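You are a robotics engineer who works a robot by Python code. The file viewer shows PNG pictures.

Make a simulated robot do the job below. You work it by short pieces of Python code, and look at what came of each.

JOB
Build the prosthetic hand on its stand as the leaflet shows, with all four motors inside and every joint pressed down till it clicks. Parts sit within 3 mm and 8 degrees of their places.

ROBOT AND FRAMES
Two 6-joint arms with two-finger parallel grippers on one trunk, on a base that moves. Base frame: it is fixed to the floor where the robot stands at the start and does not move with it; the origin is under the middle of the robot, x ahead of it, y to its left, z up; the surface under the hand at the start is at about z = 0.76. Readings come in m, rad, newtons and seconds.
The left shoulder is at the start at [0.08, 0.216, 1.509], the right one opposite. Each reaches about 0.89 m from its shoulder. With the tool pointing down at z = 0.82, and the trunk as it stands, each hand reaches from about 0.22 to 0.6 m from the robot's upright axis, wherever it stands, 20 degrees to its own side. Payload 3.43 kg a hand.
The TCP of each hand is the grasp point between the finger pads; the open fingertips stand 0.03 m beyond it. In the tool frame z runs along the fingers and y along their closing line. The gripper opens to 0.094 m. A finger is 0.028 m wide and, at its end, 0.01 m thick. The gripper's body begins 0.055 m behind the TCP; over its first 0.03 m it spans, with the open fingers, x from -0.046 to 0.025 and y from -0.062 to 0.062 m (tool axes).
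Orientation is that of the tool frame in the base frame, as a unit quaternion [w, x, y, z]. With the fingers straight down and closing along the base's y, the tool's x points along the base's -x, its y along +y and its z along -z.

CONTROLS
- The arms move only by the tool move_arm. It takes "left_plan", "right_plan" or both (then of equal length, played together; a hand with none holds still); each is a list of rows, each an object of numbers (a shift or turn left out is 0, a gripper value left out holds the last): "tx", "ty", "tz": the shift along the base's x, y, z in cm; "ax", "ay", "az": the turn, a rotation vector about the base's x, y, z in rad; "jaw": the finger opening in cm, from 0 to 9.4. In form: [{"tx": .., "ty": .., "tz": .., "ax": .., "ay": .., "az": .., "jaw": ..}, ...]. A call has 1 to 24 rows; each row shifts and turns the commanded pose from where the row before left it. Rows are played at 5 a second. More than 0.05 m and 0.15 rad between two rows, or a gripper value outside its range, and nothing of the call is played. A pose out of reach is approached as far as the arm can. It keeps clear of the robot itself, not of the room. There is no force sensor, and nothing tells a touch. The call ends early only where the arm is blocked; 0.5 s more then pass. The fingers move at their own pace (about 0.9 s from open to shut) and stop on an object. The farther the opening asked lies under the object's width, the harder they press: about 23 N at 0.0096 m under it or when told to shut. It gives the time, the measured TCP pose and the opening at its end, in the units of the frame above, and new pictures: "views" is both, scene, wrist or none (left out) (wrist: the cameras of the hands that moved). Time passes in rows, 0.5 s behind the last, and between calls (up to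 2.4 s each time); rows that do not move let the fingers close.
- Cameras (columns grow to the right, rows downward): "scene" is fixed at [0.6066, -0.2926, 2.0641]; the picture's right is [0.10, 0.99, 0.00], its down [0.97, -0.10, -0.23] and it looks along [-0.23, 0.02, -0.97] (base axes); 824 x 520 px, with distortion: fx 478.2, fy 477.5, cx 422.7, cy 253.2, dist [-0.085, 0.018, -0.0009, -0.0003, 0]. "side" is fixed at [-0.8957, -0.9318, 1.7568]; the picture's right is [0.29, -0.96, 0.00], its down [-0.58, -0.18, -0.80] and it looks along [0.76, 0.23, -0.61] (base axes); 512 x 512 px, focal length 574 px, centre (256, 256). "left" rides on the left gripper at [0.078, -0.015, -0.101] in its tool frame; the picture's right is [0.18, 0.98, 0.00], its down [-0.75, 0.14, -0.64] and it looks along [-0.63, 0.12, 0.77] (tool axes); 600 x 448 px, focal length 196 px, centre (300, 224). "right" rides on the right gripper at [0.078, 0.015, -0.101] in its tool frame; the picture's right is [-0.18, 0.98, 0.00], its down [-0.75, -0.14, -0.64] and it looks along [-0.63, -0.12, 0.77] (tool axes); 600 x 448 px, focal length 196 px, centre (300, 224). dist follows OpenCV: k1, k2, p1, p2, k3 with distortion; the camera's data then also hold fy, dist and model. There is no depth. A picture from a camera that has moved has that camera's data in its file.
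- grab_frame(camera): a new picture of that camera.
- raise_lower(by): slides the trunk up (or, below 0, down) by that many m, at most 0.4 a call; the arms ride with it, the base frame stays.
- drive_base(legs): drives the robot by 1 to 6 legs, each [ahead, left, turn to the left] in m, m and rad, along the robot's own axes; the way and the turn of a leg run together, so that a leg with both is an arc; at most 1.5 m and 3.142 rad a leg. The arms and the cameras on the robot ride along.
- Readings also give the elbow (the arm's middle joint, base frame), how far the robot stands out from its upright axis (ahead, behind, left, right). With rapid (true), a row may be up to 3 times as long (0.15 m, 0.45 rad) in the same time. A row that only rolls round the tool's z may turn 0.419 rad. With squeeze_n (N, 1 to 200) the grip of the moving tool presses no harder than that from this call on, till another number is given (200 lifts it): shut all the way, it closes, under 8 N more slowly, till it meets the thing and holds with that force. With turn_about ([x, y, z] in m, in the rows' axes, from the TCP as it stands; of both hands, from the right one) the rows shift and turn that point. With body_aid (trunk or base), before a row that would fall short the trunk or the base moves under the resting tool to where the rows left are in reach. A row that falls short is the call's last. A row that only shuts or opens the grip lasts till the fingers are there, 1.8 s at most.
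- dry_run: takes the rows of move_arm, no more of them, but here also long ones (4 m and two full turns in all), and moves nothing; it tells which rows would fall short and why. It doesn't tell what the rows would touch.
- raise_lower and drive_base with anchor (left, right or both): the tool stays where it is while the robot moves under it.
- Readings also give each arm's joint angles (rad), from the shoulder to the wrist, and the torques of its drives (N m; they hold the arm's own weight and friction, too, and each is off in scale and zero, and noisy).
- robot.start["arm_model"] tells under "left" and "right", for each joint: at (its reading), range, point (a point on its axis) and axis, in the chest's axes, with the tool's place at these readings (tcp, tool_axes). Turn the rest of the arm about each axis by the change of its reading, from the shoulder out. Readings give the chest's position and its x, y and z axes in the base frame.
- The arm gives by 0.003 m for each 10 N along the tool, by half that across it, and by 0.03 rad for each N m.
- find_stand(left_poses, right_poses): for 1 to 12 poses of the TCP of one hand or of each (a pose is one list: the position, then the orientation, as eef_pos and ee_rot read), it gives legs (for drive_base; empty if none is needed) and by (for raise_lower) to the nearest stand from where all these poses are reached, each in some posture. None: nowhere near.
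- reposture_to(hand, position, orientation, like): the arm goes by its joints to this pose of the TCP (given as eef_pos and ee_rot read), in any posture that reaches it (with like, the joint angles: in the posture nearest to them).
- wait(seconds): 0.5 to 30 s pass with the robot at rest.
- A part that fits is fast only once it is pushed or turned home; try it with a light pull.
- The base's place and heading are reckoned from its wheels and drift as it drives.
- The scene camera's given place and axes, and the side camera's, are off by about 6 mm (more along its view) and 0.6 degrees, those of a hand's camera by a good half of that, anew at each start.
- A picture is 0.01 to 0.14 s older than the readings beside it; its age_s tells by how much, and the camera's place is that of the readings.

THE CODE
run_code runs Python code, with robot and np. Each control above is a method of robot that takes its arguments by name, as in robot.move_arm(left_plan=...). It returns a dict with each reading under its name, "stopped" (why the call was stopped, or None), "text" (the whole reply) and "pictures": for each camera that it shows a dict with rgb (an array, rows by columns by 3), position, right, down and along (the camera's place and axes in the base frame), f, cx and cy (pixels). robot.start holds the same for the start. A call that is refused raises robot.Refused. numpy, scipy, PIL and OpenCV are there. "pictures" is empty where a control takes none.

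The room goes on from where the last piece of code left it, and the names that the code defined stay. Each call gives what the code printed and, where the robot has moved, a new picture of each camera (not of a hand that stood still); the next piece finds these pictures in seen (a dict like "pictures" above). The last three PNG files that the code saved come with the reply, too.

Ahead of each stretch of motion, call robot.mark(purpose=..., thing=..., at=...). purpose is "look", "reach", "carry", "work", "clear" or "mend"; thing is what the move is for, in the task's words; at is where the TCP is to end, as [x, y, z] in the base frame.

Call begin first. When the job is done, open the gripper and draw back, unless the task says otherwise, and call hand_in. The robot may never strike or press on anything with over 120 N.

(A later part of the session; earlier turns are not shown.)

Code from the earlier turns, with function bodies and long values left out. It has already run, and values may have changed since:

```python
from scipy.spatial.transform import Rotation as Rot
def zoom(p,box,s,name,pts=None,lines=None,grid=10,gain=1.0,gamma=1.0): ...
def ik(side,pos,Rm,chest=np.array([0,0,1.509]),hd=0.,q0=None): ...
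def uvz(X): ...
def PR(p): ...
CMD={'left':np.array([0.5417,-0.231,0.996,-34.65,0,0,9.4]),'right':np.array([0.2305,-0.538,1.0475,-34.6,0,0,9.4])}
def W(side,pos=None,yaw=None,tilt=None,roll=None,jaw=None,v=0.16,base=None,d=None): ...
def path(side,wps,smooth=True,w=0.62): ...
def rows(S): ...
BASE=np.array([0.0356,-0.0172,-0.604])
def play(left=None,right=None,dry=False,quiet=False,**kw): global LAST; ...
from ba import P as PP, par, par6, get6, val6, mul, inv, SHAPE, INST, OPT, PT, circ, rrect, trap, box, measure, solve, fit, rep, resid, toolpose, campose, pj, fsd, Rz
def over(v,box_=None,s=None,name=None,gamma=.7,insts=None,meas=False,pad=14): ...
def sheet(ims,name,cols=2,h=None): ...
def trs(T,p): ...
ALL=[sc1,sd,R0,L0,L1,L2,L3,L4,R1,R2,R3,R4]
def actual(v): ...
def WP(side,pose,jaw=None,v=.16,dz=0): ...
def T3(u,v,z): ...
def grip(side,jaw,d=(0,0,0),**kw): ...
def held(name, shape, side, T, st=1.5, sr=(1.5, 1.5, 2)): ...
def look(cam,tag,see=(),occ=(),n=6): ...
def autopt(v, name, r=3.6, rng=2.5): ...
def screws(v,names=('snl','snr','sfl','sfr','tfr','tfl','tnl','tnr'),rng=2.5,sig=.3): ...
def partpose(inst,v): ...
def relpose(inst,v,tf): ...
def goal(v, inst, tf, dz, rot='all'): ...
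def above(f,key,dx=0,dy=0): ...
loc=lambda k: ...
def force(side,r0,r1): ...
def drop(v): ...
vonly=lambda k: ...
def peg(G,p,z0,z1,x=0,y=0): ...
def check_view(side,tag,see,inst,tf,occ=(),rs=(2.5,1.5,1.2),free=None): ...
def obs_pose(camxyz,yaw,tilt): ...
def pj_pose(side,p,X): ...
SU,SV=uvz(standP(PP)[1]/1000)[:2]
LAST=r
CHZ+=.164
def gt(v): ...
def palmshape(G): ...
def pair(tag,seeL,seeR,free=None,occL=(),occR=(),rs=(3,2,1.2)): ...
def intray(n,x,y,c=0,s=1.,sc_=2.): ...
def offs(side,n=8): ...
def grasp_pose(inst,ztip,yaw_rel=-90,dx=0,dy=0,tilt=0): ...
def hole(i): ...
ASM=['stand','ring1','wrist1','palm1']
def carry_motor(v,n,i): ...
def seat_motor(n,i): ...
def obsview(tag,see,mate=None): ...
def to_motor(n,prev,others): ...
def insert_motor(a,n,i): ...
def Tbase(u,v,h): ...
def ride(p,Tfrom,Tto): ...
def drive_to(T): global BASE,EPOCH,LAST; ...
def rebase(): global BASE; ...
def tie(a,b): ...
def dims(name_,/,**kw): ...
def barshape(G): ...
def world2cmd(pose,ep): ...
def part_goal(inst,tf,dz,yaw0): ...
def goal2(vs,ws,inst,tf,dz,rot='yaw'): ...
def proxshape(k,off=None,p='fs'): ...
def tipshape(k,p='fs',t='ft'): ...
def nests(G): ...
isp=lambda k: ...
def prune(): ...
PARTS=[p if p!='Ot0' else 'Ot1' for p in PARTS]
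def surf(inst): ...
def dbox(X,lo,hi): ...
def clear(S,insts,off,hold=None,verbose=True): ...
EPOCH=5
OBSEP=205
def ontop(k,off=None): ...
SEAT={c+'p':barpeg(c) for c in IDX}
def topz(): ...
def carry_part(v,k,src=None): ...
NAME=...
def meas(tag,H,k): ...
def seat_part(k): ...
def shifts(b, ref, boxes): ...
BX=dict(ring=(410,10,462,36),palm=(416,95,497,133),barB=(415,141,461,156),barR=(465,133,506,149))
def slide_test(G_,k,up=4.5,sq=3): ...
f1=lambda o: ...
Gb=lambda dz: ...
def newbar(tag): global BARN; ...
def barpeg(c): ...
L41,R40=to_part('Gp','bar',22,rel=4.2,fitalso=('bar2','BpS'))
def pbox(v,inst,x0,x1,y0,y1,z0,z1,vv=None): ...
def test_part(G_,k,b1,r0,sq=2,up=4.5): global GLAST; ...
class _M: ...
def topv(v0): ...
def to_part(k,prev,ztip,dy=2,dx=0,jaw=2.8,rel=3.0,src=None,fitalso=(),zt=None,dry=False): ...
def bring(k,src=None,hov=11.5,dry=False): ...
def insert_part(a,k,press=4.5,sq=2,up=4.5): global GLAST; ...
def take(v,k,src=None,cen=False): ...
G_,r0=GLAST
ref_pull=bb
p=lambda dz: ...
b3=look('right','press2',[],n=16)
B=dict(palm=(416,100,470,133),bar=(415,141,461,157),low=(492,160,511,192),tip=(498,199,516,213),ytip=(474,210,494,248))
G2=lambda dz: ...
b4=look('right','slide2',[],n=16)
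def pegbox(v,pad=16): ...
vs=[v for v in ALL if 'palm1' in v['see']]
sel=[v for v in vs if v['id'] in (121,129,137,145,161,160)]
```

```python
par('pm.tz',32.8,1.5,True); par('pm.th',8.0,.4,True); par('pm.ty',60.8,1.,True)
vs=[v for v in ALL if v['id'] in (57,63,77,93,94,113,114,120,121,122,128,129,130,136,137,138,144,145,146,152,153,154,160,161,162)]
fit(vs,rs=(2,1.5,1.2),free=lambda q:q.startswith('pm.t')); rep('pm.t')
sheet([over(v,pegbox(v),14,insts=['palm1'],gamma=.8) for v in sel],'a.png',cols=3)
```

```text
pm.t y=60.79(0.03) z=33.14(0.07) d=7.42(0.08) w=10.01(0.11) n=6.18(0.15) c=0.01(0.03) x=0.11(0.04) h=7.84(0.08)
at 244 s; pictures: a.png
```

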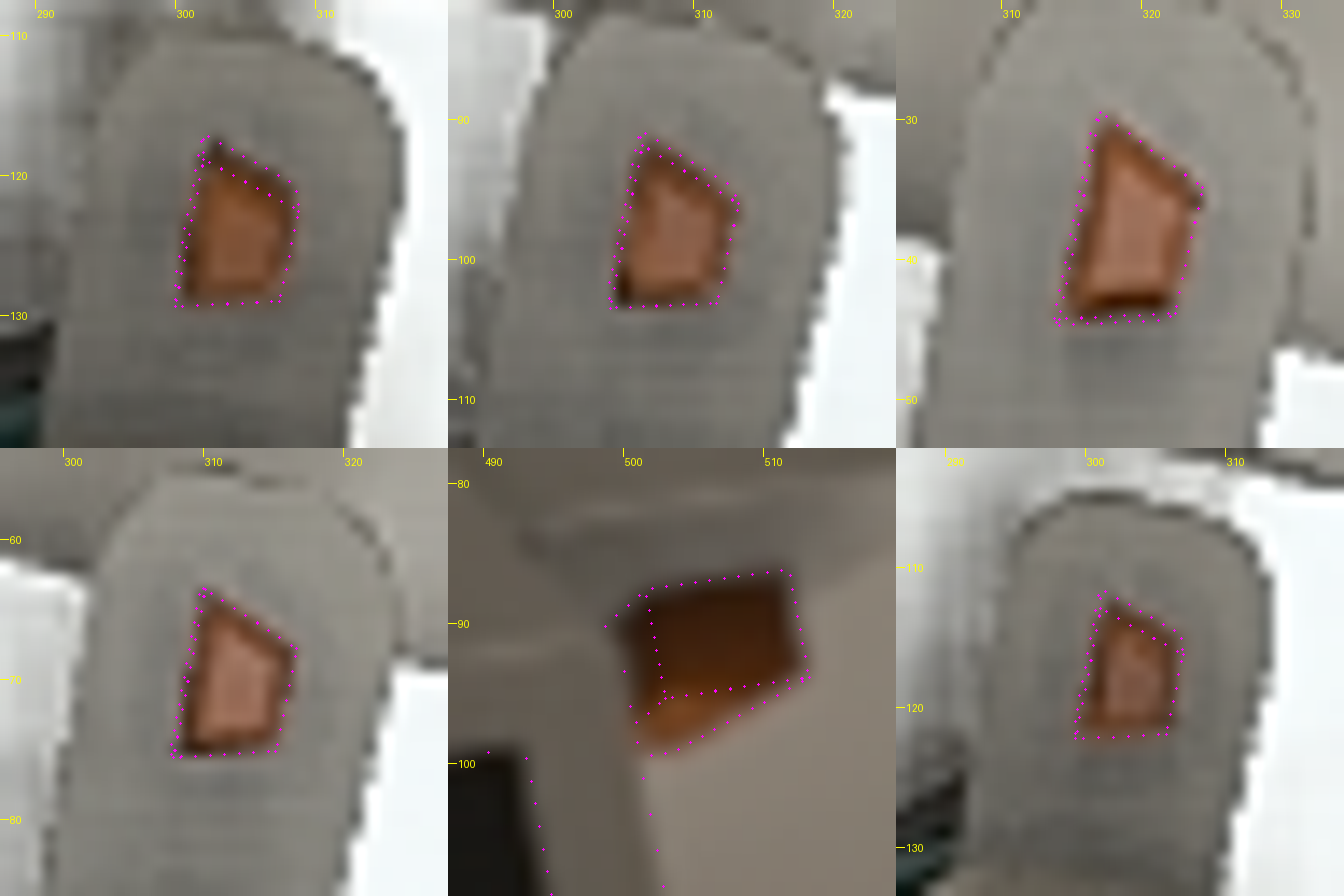

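```python
SEAT['Ob']=lambda G,v=None:mul(INST['palm1'][1](G),(np.eye(3),np.array([0,G['pm.ty'],G['pm.tz']])))
SEAT['Pu']=ontop('Ob','ob.y'); SEAT['Ot']=ontop('Pu','pu.y')
FS={'Ob':SEAT['Ob'](PP)}; FS['Pu']=mul(FS['Ob'],(np.eye(3),np.array([0,PP['ob.y'],PP['h.Ob']]))); FS['Ot']=mul(FS['Pu'],(np.eye(3),np.array([0,PP['pu.y'],PP['h.Pu']])))
def gp(T,ztip,yaw_rel=-90,dy=0,tilt=0,dx=0,wrap=0):
    R,t=T; c=np.degrees(np.arctan2(R[1,0],R[0,0])); p=np.array([0,0,0,c+yaw_rel+wrap,tilt,0.]); p[:3]=(t+R@[dx,dy,ztip]-PR(p)[:,2]*30)/1000; return p
def qof(p,q0=None):
    q,e=ik('left',p[:3],PR(p),np.array([BASE[0],BASE[1],CHZ]),BASE[2],np.array(LAST['left_joint angles']) if q0 is None else q0); return q.round(2),round(e,4)
z=np.zeros(6)
for k,src,zt_,dy in (('Ob','Ob0',15,4),('Pu','Pu0',12,3),('Ot','Ot1',11,0)):
    for yr,tl in ((-90,0),(-90,15),(-90,22),(-90,28),(90,0),(90,-10),(90,-20)):
        if k!='Ot' and (yr==90 or tl==0): continue
        g1=gp(FS[k],zt_,yr,dy,tl); g0=gp(INST[src][1](PP),zt_,yr,dy,tl)
        print(k,yr,tl,'place',uvz(g1[:3]).round(3),g1[3].round(),qof(g1),'| pick',g0[3].round(),qof(g0))
        S=np.array([np.r_[g1[:3]+[0,0,.02],g1[3:],3.0],np.r_[g1,3.0]]); clear(S,ASM[3:],z)
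        S=np.array([np.r_[g0[:3]+[0,0,.05],g0[3:],2.8],np.r_[g0,2.8]]); clear(S,PARTS,z)
```

```text
Ob -90 15 place [0.457 0.017 0.903] -114.0 (array([-0.38,  0.16,  0.  ,  1.35,  0.25, -1.42, -1.21]), np.float64(0.0)) | pick -114.0 (array([ 0.09,  0.21,  0.  ,  0.97,  0.28, -1.22, -1.76]), np.float64(0.0))
clearance {'palm1': (7.9, 'tip'), 'bar2': (9.8, 'tip'), 'RpS': (3.4, 'body'), 'YtS': (-1.5, 'back'), 'RtS': (-6.0, 'back')}
clearance {'Ob0': (4.5, 'tip')}
Ob -90 22 place [0.457 0.021 0.902] -114.0 (array([-0.32,  0.14,  0.  ,  1.35,  0.37, -1.38, -1.3 ]), np.float64(0.0)) | pick -114.0 (array([ 0.16,  0.25,  0.  ,  0.89,  0.4 , -1.22, -1.89]), np.float64(0.0))
clearance {'palm1': (8.4, 'tip'), 'bar2': (10.5, 'tip'), 'RpS': (14.2, 'body'), 'YtS': (14.6, 'back'), 'RtS': (2.2, 'back')}
clearance {'Ob0': (4.5, 'tip')}
Ob -90 28 place [0.457 0.024 0.9  ] -114.0 (array([-0.27,  0.12,  0.  ,  1.34,  0.48, -1.35, -1.39]), np.float64(0.0)) | pick -114.0 (array([ 0.21,  0.29,  0.  ,  0.78,  0.51, -1.23, -2.  ]), np.float64(0.0))
clearance {'palm1': (8.9, 'tip'), 'bar2': (10.9, 'tip'), 'RtS': (11.9, 'back')}
clearance {'Ob0': (4.5, 'tip')}
Pu -90 15 place [0.457 0.024 0.932] -114.0 (array([-0.37,  0.14,  0.  ,  1.47,  0.24, -1.52, -1.2 ]), np.float64(0.0)) | pick 52.0 (array([-0.05,  0.07,  0.  ,  1.14, -0.28, -1.18,  1.49]), np.float64(0.0))
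clearance {'palm1': (14.3, 'tip'), 'bar2': (13.5, 'tip'), 'RtS': (6.2, 'body')}
clearance {'Pu0': (4.5, 'tip'), 'Ot1': (11.1, 'finger')}
Pu -90 22 place [0.457 0.027 0.931] -114.0 (array([-0.31,  0.12,  0.  ,  1.47,  0.37, -1.48, -1.28]), np.float64(0.0)) | pick 52.0 (array([-0.13,  0.08,  0.  ,  1.1 , -0.42, -1.17,  1.62]), np.float64(0.0))
clearance {'bar2': (14.0, 'tip')}
clearance {'Pu0': (4.5, 'tip'), 'Ot1': (10.0, 'finger')}
Pu -90 28 place [0.457 0.03  0.93 ] -114.0 (array([-0.25,  0.1 ,  0.  ,  1.45,  0.48, -1.44, -1.35]), np.float64(0.0)) | pick 52.0 (array([-0.2 ,  0.09,  0.  ,  1.05, -0.53, -1.17,  1.75]), np.float64(0.0))
clearance {'bar2': (14.6, 'tip')}
clearance {'Pu0': (4.5, 'tip'), 'Ot1': (9.3, 'finger')}
Ot -90 0 place [0.457 0.018 0.958] -114.0 (array([-0.5 ,  0.21,  0.  ,  1.48,  0.  , -1.69, -1.07]), np.float64(0.0)) | pick -195.0 (array([ 0.06, -0.06,  0.  ,  1.31, -0.04, -1.25, -3.  ]), np.float64(0.0108))
clearance {'YtS': (8.6, 'body'), 'RtS': (7.2, 'body')}
clearance {'Ot1': (5.0, 'tip')}
Ot -90 15 place [0.457 0.026 0.957] -114.0 (array([-0.37,  0.14,  0.  ,  1.55,  0.24, -1.6 , -1.19]), np.float64(0.0)) | pick -195.0 (array([ 0.07,  0.14,  0.  ,  1.05, -0.02, -1.45, -3.  ]), np.float64(0.0148))
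clearance {}
clearance {'Ot1': (5.0, 'tip')}
Ot -90 22 place [0.457 0.029 0.956] -114.0 (array([-0.3 ,  0.11,  0.  ,  1.56,  0.37, -1.55, -1.26]), np.float64(0.0)) | pick -195.0 (array([ 0.08,  0.25,  0.  ,  0.86, -0.01, -1.5 , -3.  ]), np.float64(0.0164))
clearance {}
clearance {'Ot1': (5.0, 'tip')}
Ot -90 28 place [0.457 0.032 0.955] -114.0 (array([-0.25,  0.1 ,  0.  ,  1.54,  0.47, -1.52, -1.32]), np.float64(0.0)) | pick -195.0 (array([ 0.08,  0.38,  0.  ,  0.62, -0.  , -1.49, -3.  ]), np.float64(0.0176))
clearance {}
clearance {'Ot1': (5.0, 'tip')}
Ot 90 0 place [0.457 0.018 0.958] 66.0 (array([-0.5 ,  0.21,  0.  ,  1.48,  0.  , -1.69,  2.07]), np.float64(0.0)) | pick -15.0 (array([ 0.1 , -0.06,  0.  ,  1.31,  0.  , -1.25,  0.06]), np.float64(0.0))
clearance {'RtS': (12.0, 'body')}
clearance {'Ot1': (5.0, 'tip')}
Ot 90 -10 place [0.457 0.023 0.958] 66.0 (array([-0.41,  0.16,  0.  ,  1.54,  0.16, -1.63,  2.  ]), np.float64(0.0)) | pick -15.0 (array([ 0.11,  0.07,  0.  ,  1.16,  0.01, -1.4 ,  0.05]), np.float64(0.0))
clearance {}
clearance {'Ot1': (5.0, 'tip')}
Ot 90 -20 place [0.457 0.028 0.957] 66.0 (array([-0.32,  0.12,  0.  ,  1.56,  0.33, -1.56,  1.91]), np.float64(0.0)) | pick -15.0 (array([ 0.11,  0.22,  0.  ,  0.92,  0.02, -1.49,  0.04]), np.float64(0.0))
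clearance {}
clearance {'Ot1': (5.0, 'tip')}
at 244 s; pictures: none, as the robot has not moved
```

```python
def to_thumb(k,prev,g,wps,src,off,rel=3.0,dry=False,fitalso=()):
    c=CMD['left'].copy(); CMD['left'][6]=rel
    S=path('left',wps()); CMD['left']=c
    cl=clear(S,PARTS+ASM[3:],off)
    if dry: play(left=S,dry=True); print(np.c_[uvz(S[:,:3]),S[:,3:]].round(3)); return S
    assert cl>1.5
    robot.mark(purpose='clear',thing=NAME[prev],at=list(S[min(3,len(S)-1),:3]))
    grip('left',rel,quiet=True,squeeze_n=200)
    robot.mark(purpose='reach',thing=NAME[k],at=list(g[:3]))
    play(left=S,quiet=True)
    a=look('left','at '+k,list(PARTS)); screws(a); b=obsview('after '+prev,list(ASM))
    fit([a,b],free=lambda q:q[0]=='v' or q.split('.')[0] in (prev+'S',)+tuple(fitalso),rs=(4,3,2,1.2)); resid([a,b]); rep(prev+'S',*fitalso)
    T=mul(inv(toolpose(PP,a)),INST[src][1](PP))
    print('in tool',T[1],'part x in tool',T[0][:,0].round(3),'err',((np.array(LAST['left_eef_pos'])-CMD['left'][:3])*1000).round(1),'off',(uvz(a['cmd'][:3]-actual(a)[:3])*1000).round(1),(a['cmd'][3:6]-actual(a)[3:]).round(2))
    print(f1(shifts(b,R40,dict(palm=(416,100,470,133),bar=(415,141,461,157),barR=(466,135,505,150),ring=BX['ring']))))
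    sheet([over(a,(250,120,360,250),6,insts=[src]),zoom(b,(385,60,585,270),3.7,None,gamma=.55)],'a.png'); return a,b
off=np.r_[T3(.0021,0,.0016),0.2,0.02,-0.3]
g=gp(INST['Ob0'][1](PP),16,-90,4,28)+off
wps=lambda:[W('left',CMD['left'][:3]*[1,1,0]+[0,0,1.043],v=.1),W('left',T3(SU+.004,SV+.11,1.035),g[3],6,g[5],v=.2),WP('left',g,3.4,.2,dz=.055),WP('left',g,3.4,.07)]
S=to_thumb('Ob','Rt',g,wps,'Ob0',off,dry=True)
a,b=to_thumb('Ob','Rt',g,wps,'Ob0',off)
```

```text
clearance {'Ob0': (7.5, 'tip'), 'YtS': (7.6, 'tip'), 'RtS': (4.0, 'tip')}
left ok True margin 0.095 min elbow 0.8 q end [ 0.2126  0.2842  0.      0.7995  0.5097 -1.2336 -1.9886]
14 rows
[[   0.461   -0.017    1.022 -112.96     0.202   -0.449    3.   ]
 [   0.461   -0.017    1.031 -112.96     0.202   -0.449    3.   ]
 [   0.462    0.001    1.04  -113.21     1.605   -0.413    3.   ]
 [   0.462    0.037    1.036 -113.727    4.588   -0.338    3.002]
 [   0.463    0.069    1.019 -113.994    8.001   -0.3      3.036]
 [   0.464    0.095    0.991 -113.994   11.67    -0.3      3.103]
 [   0.465    0.122    0.962 -113.994   15.339   -0.3      3.17 ]
 [   0.466    0.148    0.933 -113.994   19.008   -0.3      3.236]
 [   0.467    0.174    0.905 -113.994   22.677   -0.3      3.303]
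 [   0.468    0.2      0.876 -113.994   26.266   -0.3      3.368]
 [   0.468    0.212    0.856 -113.994   28.02    -0.3      3.4  ]
 [   0.468    0.212    0.842 -113.994   28.02    -0.3      3.4  ]
 [   0.468    0.212    0.828 -113.994   28.02    -0.3      3.4  ]
 [   0.468    0.212    0.815 -113.994   28.02    -0.3      3.4  ]
 [   0.468    0.212    0.808 -113.994   28.02    -0.3      3.4  ]]
clearance {'Ob0': (7.5, 'tip'), 'YtS': (7.6, 'tip'), 'RtS': (4.0, 'tip')}
170 left at Ob [ 0.64  0.06 -0.61 -0.1  -0.2  -0.15] Ob0 0.32/92 Pu0 0.33/81 Ot1 0.58/52 pts 0.12
171 right after Rt [ 0.19  0.07 -0.1   0.02 -0.   -0.01] stand 0.30/105 ring1 0.20/75 wrist1 0.34/77 palm1 0.21/142 bar2 0.26/76 BpS 0.34/24 GpS 0.25/10 RpS 0.38/11 YpS 0.31/25 BtS 0.32/37 GtS 0.32/5 YtS 0.61/5 RtS 0.66/3
RtS .x=0.19(0.34) .y=-0.18(0.34) .z=-0.03(0.80) .a=0.04(0.40) .b=0.04(0.40) .c=-0.01(1.50)
in tool [ 3.512   0.2017 44.9331] part x in tool [0.002 1.    0.002] err [ 2.5  3.1 -0.9] off [2.4 0.2 2.7] [ 0.36  0.16 -0.09]
{'palm': (0.0, 0.0), 'bar': (0.2, 0.2), 'barR': (0.2, 0.0), 'ring': (0.2, -0.2)}
at 248 s; pictures: scene, left, side, a.png
```

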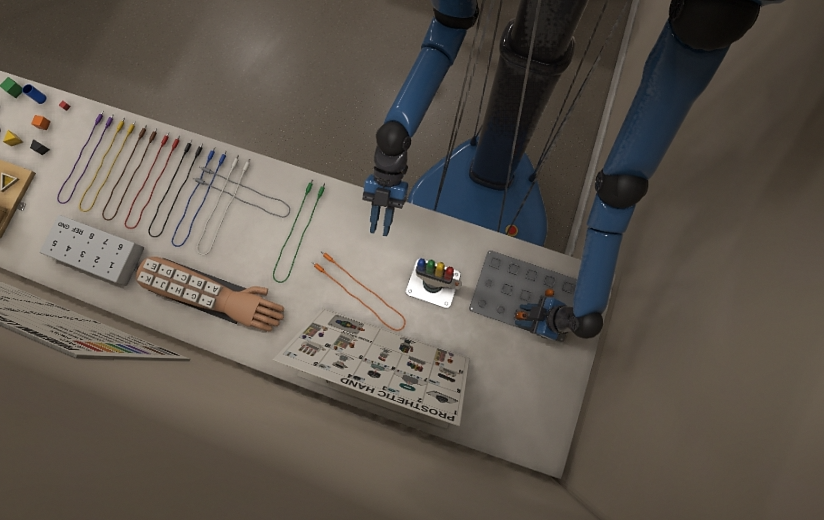

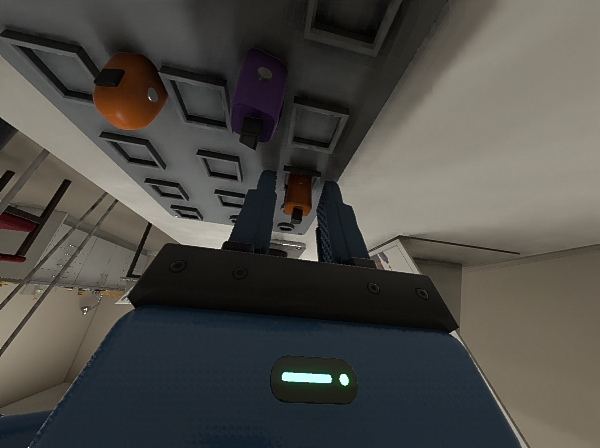

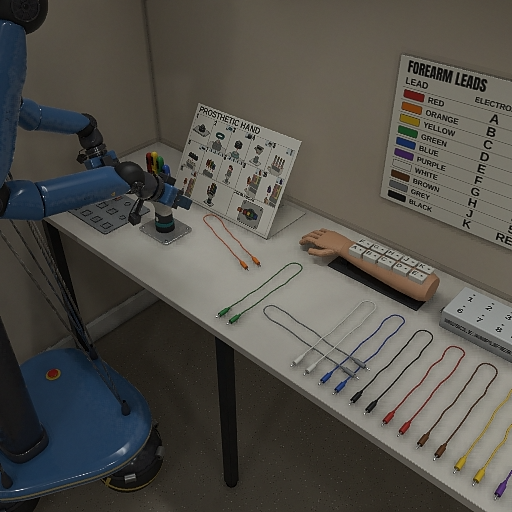

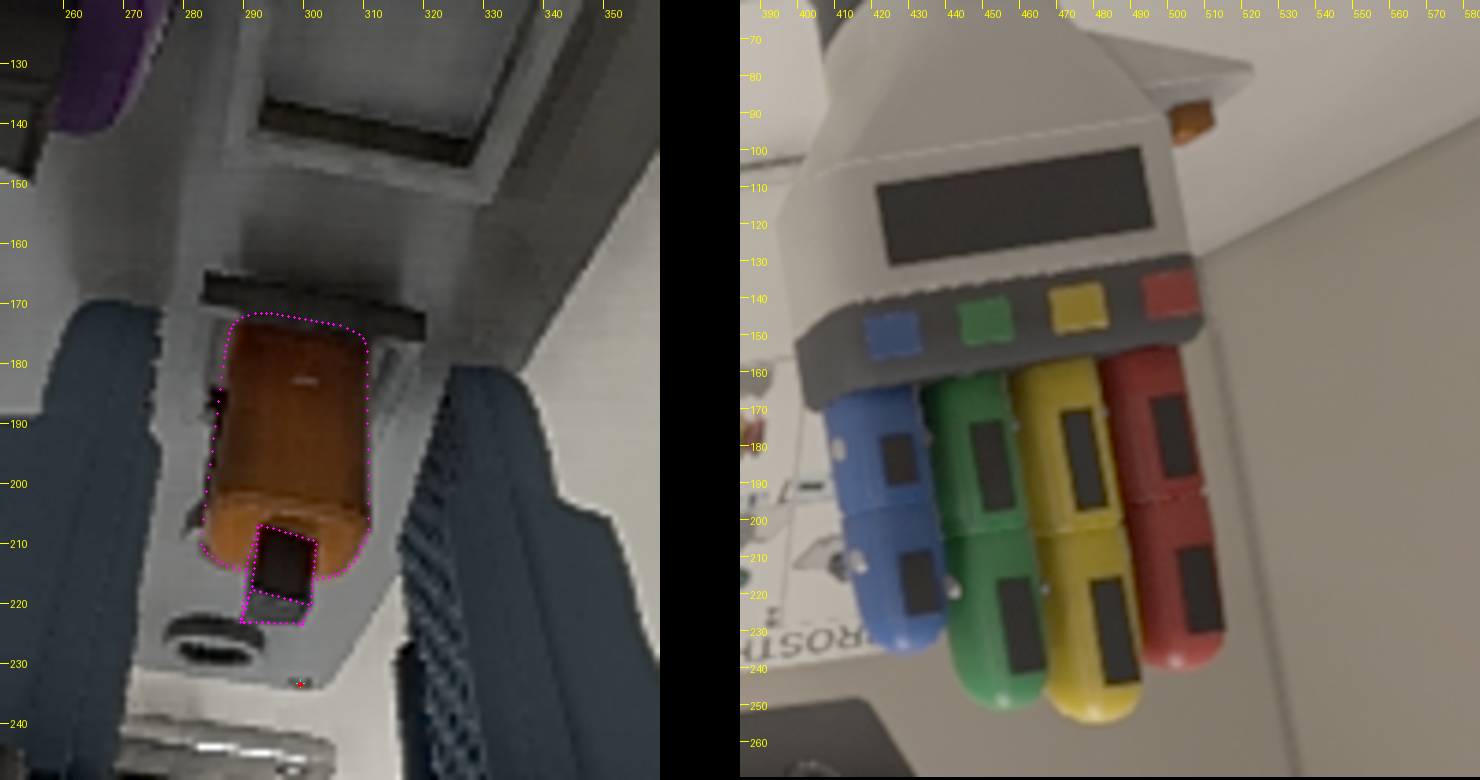

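```python
aOb=a
vs=[v for v in ALL if v['cam']=='left' and v['epoch']==EPOCH and ('Pu0' in v['see']) and v['id']>=100]
print([(v['id'],v['tag']) for v in vs])
fit(vs,rs=(2,1.5,1.2),free=lambda q:q.split('.')[0] in ('Pu0','Ot1','pu') or q in('h.Pu','h.Ot')); rep('Pu0','Ot1','pu.','h.Pu','h.Ot'); resid(vs)
sheet([over(a,(80,35,180,140),7,insts=['Ot1'],gamma=.6),over(a,(210,35,310,160),7,insts=['Pu0'],gamma=.5)],'a.png')
```

```text
[(111, 'at Gp'), (119, 'at Rp'), (127, 'at Yp'), (135, 'at Bt'), (143, 'at Gt'), (151, 'at Yt'), (159, 'at Rt'), (170, 'at Ob')]
Pu0 .x=31.95(0.07) .y=72.34(0.17) .c=166.61(0.58)
Ot1 .x=-25.35(0.07) .y=59.00(0.07) .c=-82.33(1.42)
pu. y=4.53(0.18)
h.Pu =26.12(0.07)
h.Ot =30.38(0.10)
111 left at Gp [-0.41  0.1   0.1   0.13  0.02  0.01] Gp0 0.30/53 Yt0 0.38/20 Rt0 0.40/53 Ot1 0.39/38 pts 0.57
119 left at Rp [ 0.21 -0.1  -0.52 -0.02 -0.07 -0.3 ] Yp0 0.50/1 Rp0 0.28/72 Bt0 0.40/10 Yt0 0.32/72 Ob0 0.40/91 Pu0 0.31/106 Ot1 0.52/46
127 left at Yp [-0.52  0.11 -0.55  0.07  0.08 -0.12] Yp0 0.30/90 Bt0 0.45/27 Gt0 0.43/7 Yt0 0.57/23 Ob0 0.26/128 Pu0 0.40/11 Ot1 0.68/21
135 left at Bt [ 0.19  0.21 -0.26  0.03 -0.   -0.02] Bt0 0.51/15 Gt0 0.44/0 Yt0 0.38/72 Ob0 0.29/129
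143 left at Gt [-0.32  0.12  0.15 -0.07  0.03  0.03] Gt0 0.37/13 Ob0 0.33/23 pts 0.91
151 left at Yt [ 0.08  0.42 -0.17  0.1   0.05 -0.04] Yt0 0.28/37 Rt0 0.38/66 Ob0 0.32/75 Pu0 0.25/36 Ot1 0.45/41 pts 0.61
159 left at Rt [ 1.08  0.18  0.29  0.01 -0.04 -0.03] Rt0 0.32/29 Pu0 0.20/28 pts 0.34
170 left at Ob [ 0.64  0.06 -0.61 -0.1  -0.2  -0.15] Ob0 0.32/92 Pu0 0.31/82 Ot1 0.47/54 pts 0.12
at 248 s; pictures: a.png
```

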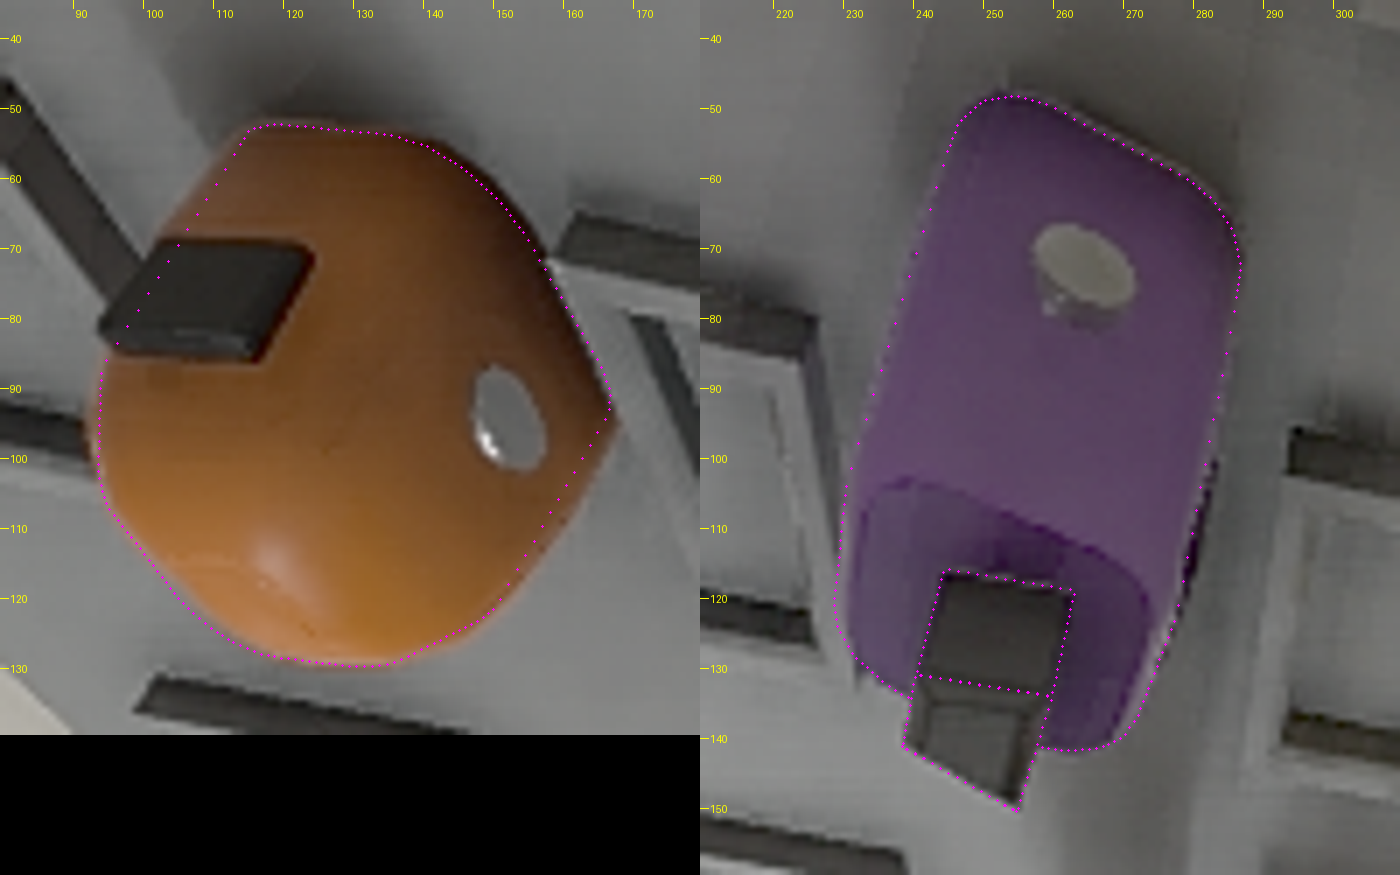

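```python
def take2(v,k,src,cen=False):
    T=mul(inv(toolpose(PP,v)),INST[src][1](PP)); H=k+'H'
    if cen:
        p=CMD['left'].copy(); p[:3]+=PR(p)[:,1]*T[1][1]/1000; p[6]=0; q=p.copy(); q[6]=2.3
        play(left=np.array([CMD['left'],q,p]),quiet=True)
    else: grip('left',0,quiet=True)
    print('opening',LAST['left_opening']); assert .014<LAST['left_opening']<.022
    x=T[0][:,0]; t=np.array([0,np.sign(x[1]),0]); ax=np.cross(x,t)
    R=Rot.from_rotvec(ax).as_matrix()@T[0]
    held(H,k,'left',(R,T[1]*[1,0,1]),st=(.6,.4,.6),sr=(.8,.8,1.)); PARTS.remove(src)
def bring2(k,src,yaw0,off,wps,hov=13,dry=False):
    H=k+'H'; hv=part_goal(H,SEAT[k],hov,yaw0)+off
    S=path('left',wps(hv)); c=clear(S,PARTS+ASM[3:],off,hold=(H,src))
    if dry: play(left=S,dry=True); print(np.c_[uvz(S[:,:3]),S[:,3:]].round(3)); return S
    assert c>1.5
    robot.mark(purpose='carry',thing=NAME[k],at=list(hv[:3]-[0,0,hov/1000]))
    play(left=S,quiet=True)
    a,b=pair(k+' over peg',[H]+ASM,[H]+ASM,free=lambda q:loc(q) or q in('ep%d.%s'%(OBSEP,c) for c in 'xyzabc'),rs=(4,3,2,1.2)); rep(H)
    relpose(H,a,SEAT[k]); print('off',(uvz(a['cmd'][:3]-actual(a)[:3])*1000).round(1),(a['cmd'][3:6]-actual(a)[3:]).round(2))
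    sheet([over(a,(255,110,355,250),5.5,insts=[H]+ASM[3:]),over(b,(470,60,590,200),5.5,insts=[H]+ASM[3:],gamma=.55)],'a.png')
    return a,b
take2(aOb,'Ob','Ob0')
off=np.r_[T3(.003,0.0007,.002),0.3,0.1,-0.25]
wps=lambda hv:[W('left',d=[0,0,.045],v=.12),WP('left',np.r_[hv[:3]+T3(.003,.07,.008),hv[3:]],v=.2),WP('left',np.r_[hv[:3]+T3(0,.004,.012),hv[3:]],v=.13),WP('left',hv,v=.03)]
S=bring2('Ob','Ob0',-114,off,wps,dry=True)
a2,b2=bring2('Ob','Ob0',-114,off,wps)
```

```text
opening 0.0182
clearance {'palm1': (5.2, 'held'), 'bar2': (5.8, 'held')}
left ok True margin 0.522 min elbow 0.89 q end [-0.2662  0.1188  0.      1.392   0.4748 -1.3858 -1.3596]
11 rows
[[   0.468    0.212    0.808 -113.994   28.02    -0.3      0.   ]
 [   0.468    0.212    0.82  -113.994   28.02    -0.3      0.   ]
 [   0.468    0.21     0.844 -113.994   28.018   -0.302    0.   ]
 [   0.467    0.191    0.866 -113.99    28.      -0.323    0.   ]
 [   0.466    0.157    0.886 -113.984   27.967   -0.36     0.   ]
 [   0.464    0.123    0.906 -113.977   27.933   -0.397    0.   ]
 [   0.463    0.091    0.92  -113.973   27.911   -0.421    0.   ]
 [   0.462    0.064    0.925 -113.972   27.906   -0.427    0.   ]
 [   0.461    0.04     0.926 -113.972   27.906   -0.427    0.   ]
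 [   0.46     0.027    0.924 -113.972   27.906   -0.427    0.   ]
 [   0.46     0.025    0.918 -113.972   27.906   -0.427    0.   ]
 [   0.46     0.024    0.915 -113.972   27.906   -0.427    0.   ]]
clearance {'palm1': (5.2, 'held'), 'bar2': (5.8, 'held')}
172 left Ob over peg [-0.28  0.41 -0.55 -0.01  0.07 -0.14] ObH 0.41/68 stand 0.38/134 ring1 0.19/84 wrist1 0.48/53 palm1 0.35/22 bar2 0.38/5 pts 1.00
173 right Ob over peg [ 0.04  0.02 -0.02  0.02 -0.02 -0.  ] ObH 0.35/22 stand 0.32/103 ring1 0.19/72 wrist1 0.35/74 palm1 0.27/128 bar2 0.30/69 BpS 0.37/23 GpS 0.26/10 RpS 0.37/11 YpS 0.30/24 BtS 0.31/36 GtS 0.29/5 YtS 0.51/5 RtS 0.48/3 pts 1.01
ObH .x=0.40(0.31) .y=0.11(0.25) .z=-0.14(0.29) .a=0.52(0.49) .b=-0.08(0.42) .c=0.77(0.85)
rel ObH pos [-0.11  1.49 11.73] rot [0.46 0.1  0.66] sd [0.26 0.35 0.16 0.49 0.42 0.86]
off [ 3.1 -0.4  3.2] [ 0.32  0.05 -0.46]
at 252 s; pictures: scene, left, side, a.png
```

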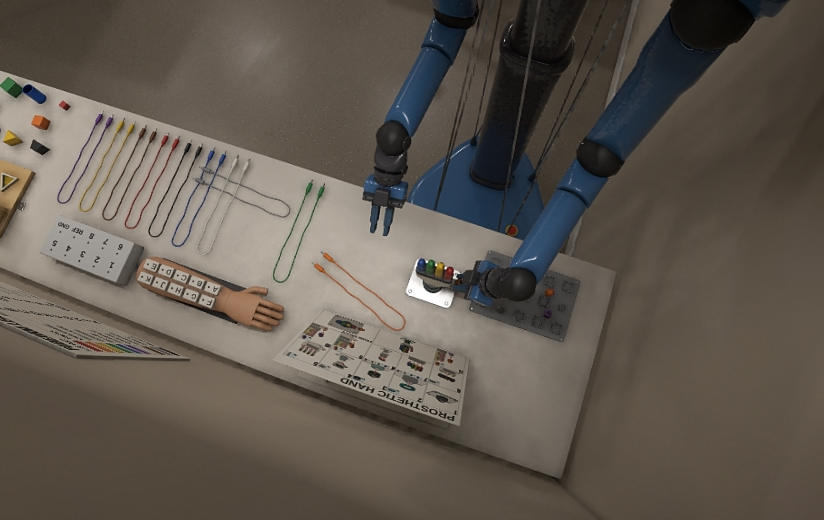

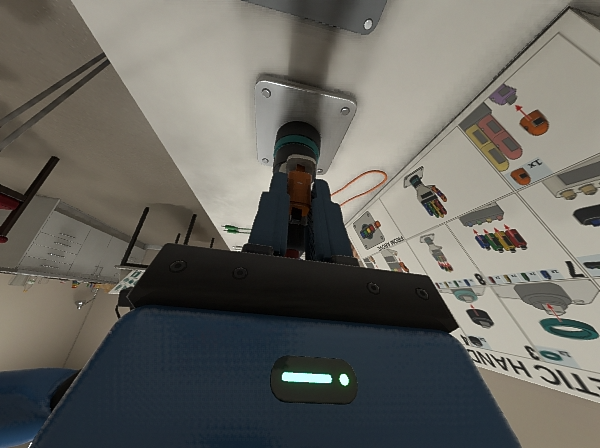

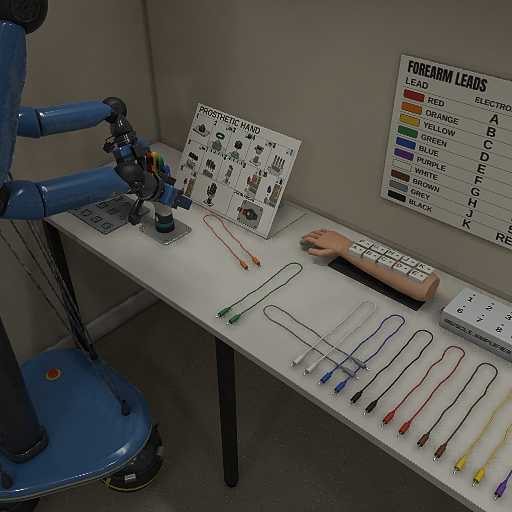

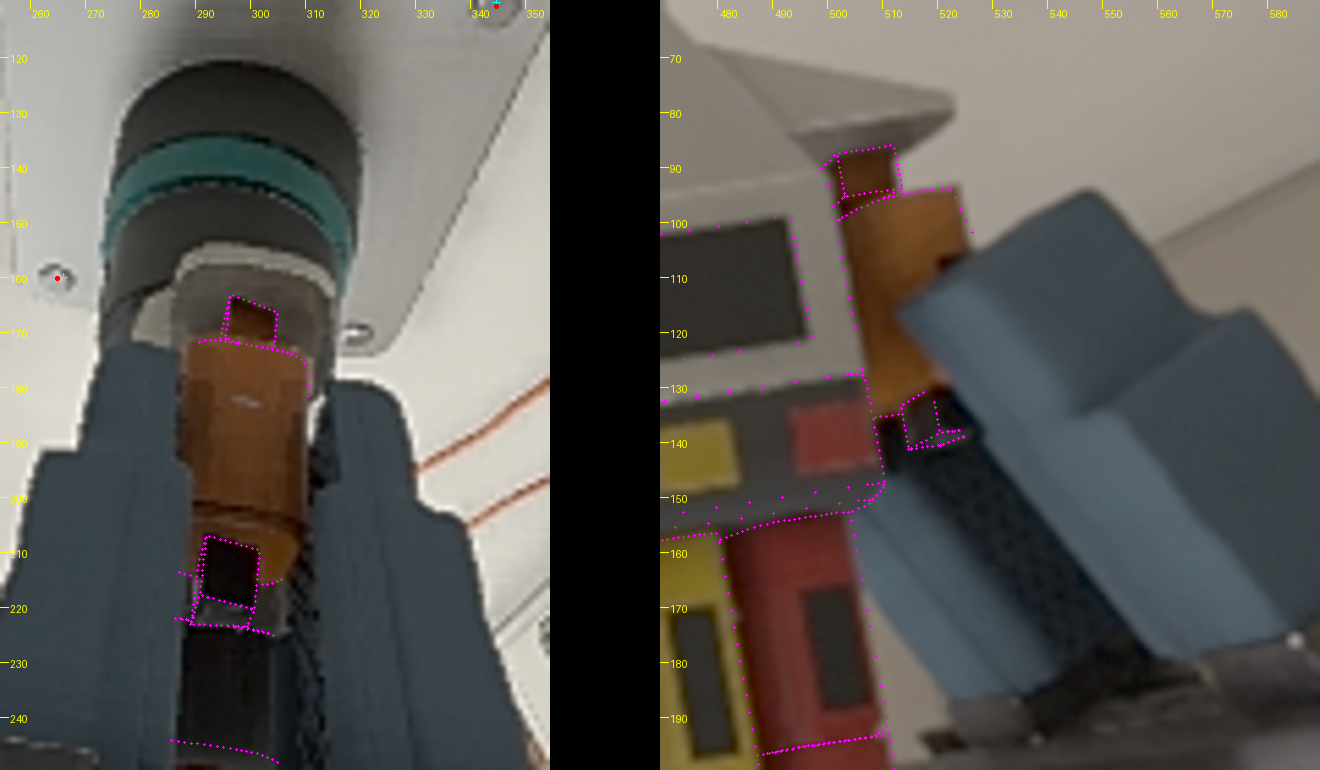

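```python
def insert2(a,k,press=5,sq=2,up=4,bias=(0,0),box=(480,65,560,145)):
    global GLAST
    H=k+'H'; y=relpose(H,a,SEAT[k]); assert np.hypot(*y[:2])<3 and abs(y[3:]).max()<4 and 8.5<y[2]<25
    r0=LAST; gs={z:goal(a,H,SEAT[k],z,None)+np.r_[T3(bias[0]/1000,bias[1]/1000,0),0,0,0] for z in (0,1)}; G_=lambda dz:gs[0]+(gs[1]-gs[0])*dz; GLAST=(G_,r0)
    robot.mark(purpose='work',thing=NAME[k]+': press onto its peg',at=list(G_(0)[:3]))
    z1=max(y[2]-2,8.8)
    play(left=path('left',[WP('left',G_(z1),v=.008)]+([WP('left',G_(9),v=.022)] if z1>10 else [])+[WP('left',G_(4.5),v=.014)]),quiet=True); F=force('left',r0,LAST); assert F[2]>-6.5
    play(left=path('left',[WP('left',G_(-press),v=.016)]),quiet=True); F=force('left',r0,LAST)
    y,a1,b1=meas('pressed',H,k)
    sheet([over(a1,(255,110,355,250),5.5,insts=[H]+ASM[3:]),over(b1,box,9,insts=[H]+ASM[3:],gamma=.55)],'a.png')
    assert y[2]<2.2
    slide_test(G_,k,up=up,sq=sq); F=force('left',r0,LAST)
    a2=look('left','slide',[]); b2=look('right','slide',[]); drop(a2); drop(b2)
    B=dict(palm=(416,100,470,133),bar=(415,141,461,157),barR=(466,135,505,150),ring=BX['ring'])
    print('vs pressed',f1(shifts(b2,b1,B)),'vs rest',f1(shifts(b2,R40,B)))
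    sheet([zoom(v,box,8,None,gamma=.55) for v in (b1,b2)]+[zoom(v,(260,135,340,215),8,None,gamma=.6) for v in (a1,a2)],'a.png')
    return a1,b1,a2,b2
R_=insert2(a2,'Ob',press=5,bias=(0,-.3))
```

```text
rel ObH pos [-0.11  1.49 11.73] rot [0.46 0.1  0.66] sd [0.26 0.35 0.16 0.49 0.42 0.86]
force by hand N [-1.3 -0.9 -0.7] fk-cmd mm [-0.4  0.  -0.9] dtq [-0.83 -0.44 -0.36  0.19 -0.15  0.04]
force by hand N [-1.  -1.6 -9.6] fk-cmd mm [ 1.1 -0.1  2.1] dtq [-0.97 -3.59 -3.32 -0.59 -0.21 -0.02]
174 left pressed [-0.77  1.09 -0.15 -0.02  0.04 -0.03] ObH 0.36/53 stand 0.44/134 ring1 0.22/82 wrist1 0.48/37 palm1 0.20/9 bar2 0.17/9 pts 0.63
175 right pressed [-0.05  0.4   0.55  0.06 -0.07  0.03] ObH 0.37/17 stand 0.32/104 ring1 0.22/69 wrist1 0.36/77 palm1 0.25/108 bar2 0.26/70 BpS 0.41/23 GpS 0.27/10 RpS 0.42/10 YpS 0.32/22 BtS 0.32/36 GtS 0.36/5 YtS 0.61/5 RtS 0.46/5 pts 1.33
rel ObH pos [ 0.46 -0.34 -0.25] rot [ 0.28 -0.04  0.68] sd [0.15 0.19 0.13 0.08 0.09 0.08]
opening 0.0189
force by hand N [-0.5 -1.3  3.6] fk-cmd mm [-0.6 -0.  -2.8] dtq [ 0.23  2.18  0.96  0.68  0.12 -0.05]
vs pressed {'palm': (1.2, -0.4), 'bar': (1.0, -0.2), 'barR': (1.4, 0.0), 'ring': (1.6, -1.0)} vs rest {'palm': (0.2, -0.2), 'bar': (0.4, 0.0), 'barR': (0.4, 0.0), 'ring': (0.4, -0.4)}
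at 256 s; pictures: scene, left, side, a.png
```

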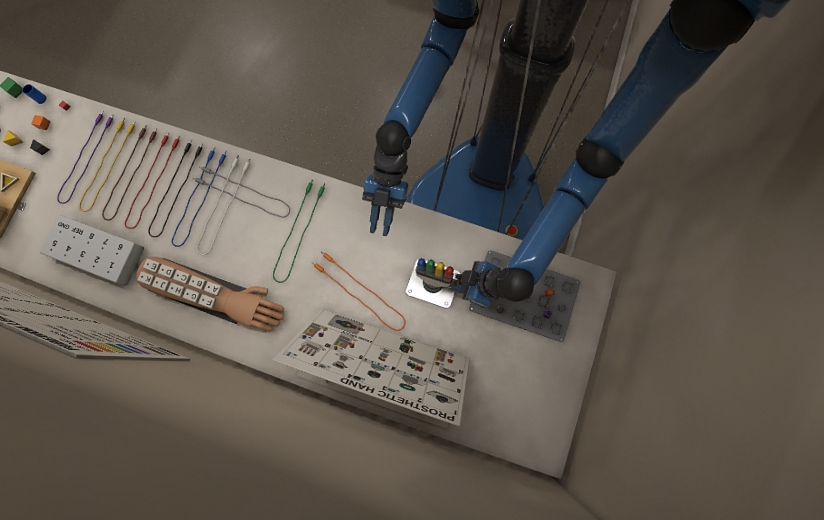

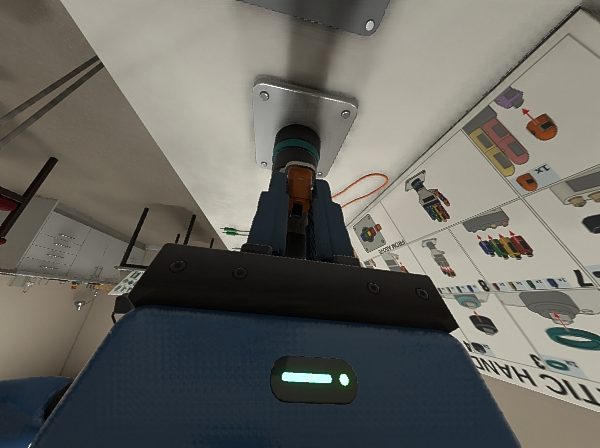

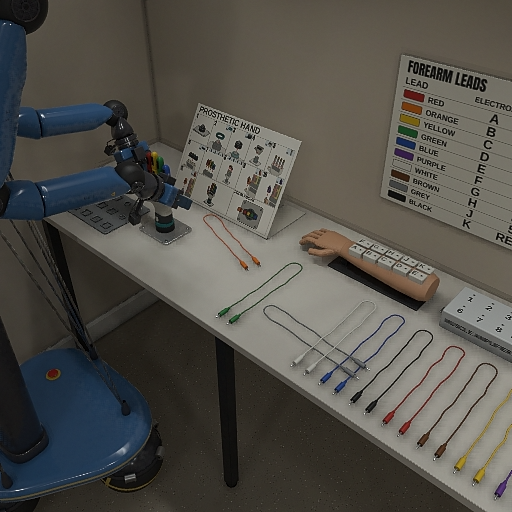

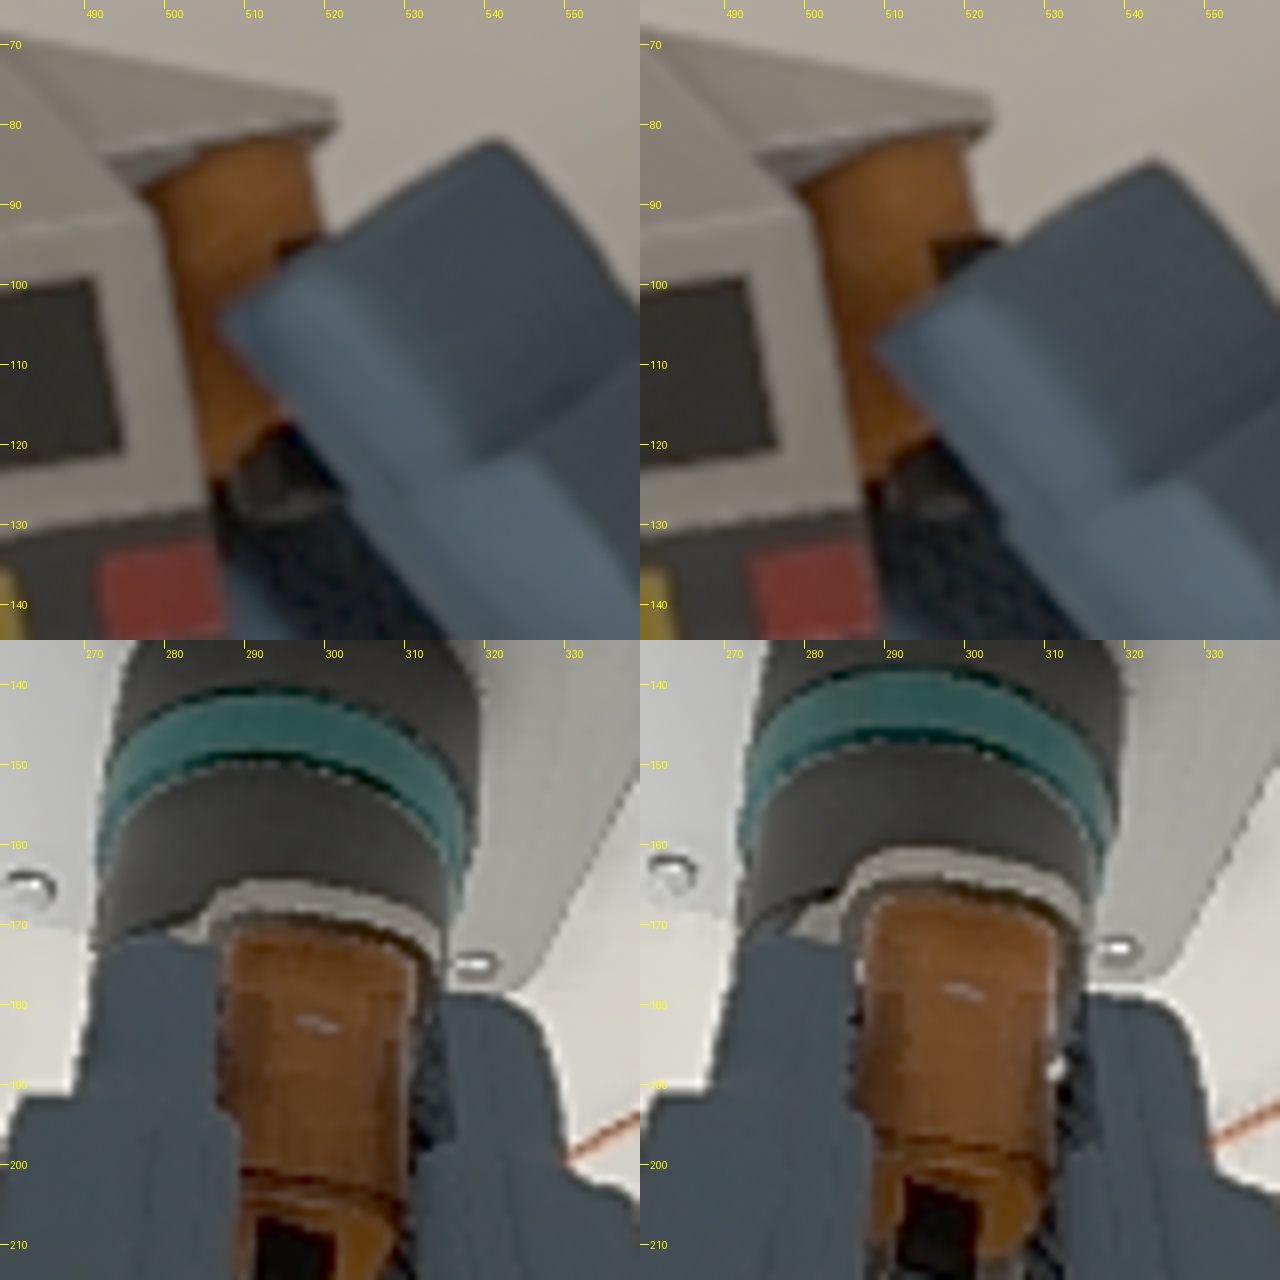

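```python
seat_part('Ob')
off=np.r_[T3(.0022,0.0002,.0022),0.3,0.,0.]
g=gp(INST['Pu0'][1](PP),13,-90,3,20)+off; print(g)
c0=CMD['left'].copy()
wps=lambda:[W('left',d=T3(0,.022,.022),v=.08),W('left',T3(.455,.13,.935),-70,22,0,v=.2),WP('left',np.r_[g[:3]+T3(0,-.01,.065),g[3]-6,g[4:]],3.4,.2),WP('left',g,3.4,.07,dz=.035),WP('left',g,3.4,.07)]
S=to_thumb('Pu','Ob',g,wps,'Pu0',off,dry=True)
r=robot.dry_run(left_plan=rows(S[::2] if len(S)%2 else np.r_[S[::2],S[-1:]])); print(r['text'][:600])
```

```text
[ 0.5033  0.0473  0.8073 52.5788 20.      0.    ]
clearance {'Pu0': (7.5, 'tip'), 'Ot1': (7.8, 'finger'), 'palm1': (8.2, 'tip'), 'bar2': (14.3, 'tip'), 'ObS': (4.4, 'tip')}
left ok True margin 0.568 min elbow 1.12 q end [-0.1092  0.0783  0.      1.1222 -0.3755 -1.1819  1.5881]
31 rows
[[   0.46     0.022    0.907 -113.972   27.906   -0.427    3.   ]
 [   0.46     0.028    0.913 -113.972   27.906   -0.427    3.   ]
 [   0.46     0.039    0.924 -113.934   27.901   -0.427    3.   ]
 [   0.46     0.051    0.93  -110.438   27.431   -0.393    3.   ]
 [   0.459    0.065    0.931 -103.523   26.503   -0.326    3.   ]
 [   0.458    0.078    0.932  -96.608   25.574   -0.259    3.   ]
 [   0.457    0.092    0.933  -89.693   24.645   -0.191    3.   ]
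 [   0.457    0.105    0.933  -82.778   23.716   -0.124    3.   ]
 [   0.456    0.119    0.934  -75.863   22.787   -0.057    3.   ]
 [   0.455    0.13     0.934  -68.938   22.123   -0.012    3.008]
 [   0.454    0.138    0.931  -61.998   21.863    0.       3.027]
 [   0.453    0.145    0.927  -55.052   21.744    0.       3.051]
 [   0.452    0.151    0.923  -48.107   21.624    0.       3.075]
 [   0.451    0.158    0.919  -41.161   21.505    0.       3.099]
 [   0.449    0.165    0.916  -34.216   21.386    0.       3.123]
 [   0.448    0.172    0.912  -27.27    21.267    0.       3.147]
 [   0.447    0.179    0.908  -20.325   21.148    0.       3.17 ]
 [   0.446    0.185    0.905  -13.379   21.029    0.       3.194]
 [   0.445    0.192    0.901   -6.434   20.909    0.       3.218]
 [   0.444    0.199    0.897    0.512   20.79     0.       3.242]
 [   0.443    0.206    0.893    7.457   20.671    0.       3.266]
 [   0.442    0.213    0.89    14.403   20.552    0.       3.29 ]
 [   0.441    0.219    0.886   21.348   20.433    0.       3.313]
 [   0.44     0.226    0.882   28.294   20.314    0.       3.337]
 [   0.439    0.233    0.878   35.239   20.195    0.       3.361]
 [   0.438    0.24     0.875   42.185   20.075    0.       3.385]
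 [   0.437    0.245    0.867   47.245   20.008    0.       3.398]
 [   0.437    0.25     0.855   50.13    20.       0.       3.4  ]
 [   0.437    0.253    0.841   52.004   20.       0.       3.4  ]
 [   0.437    0.254    0.828   52.579   20.       0.       3.4  ]
 [   0.437    0.254    0.814   52.579   20.       0.       3.4  ]
 [   0.437    0.254    0.807   52.579   20.       0.       3.4  ]]
every row is in reach
at 256 s; pictures: scene, side
```

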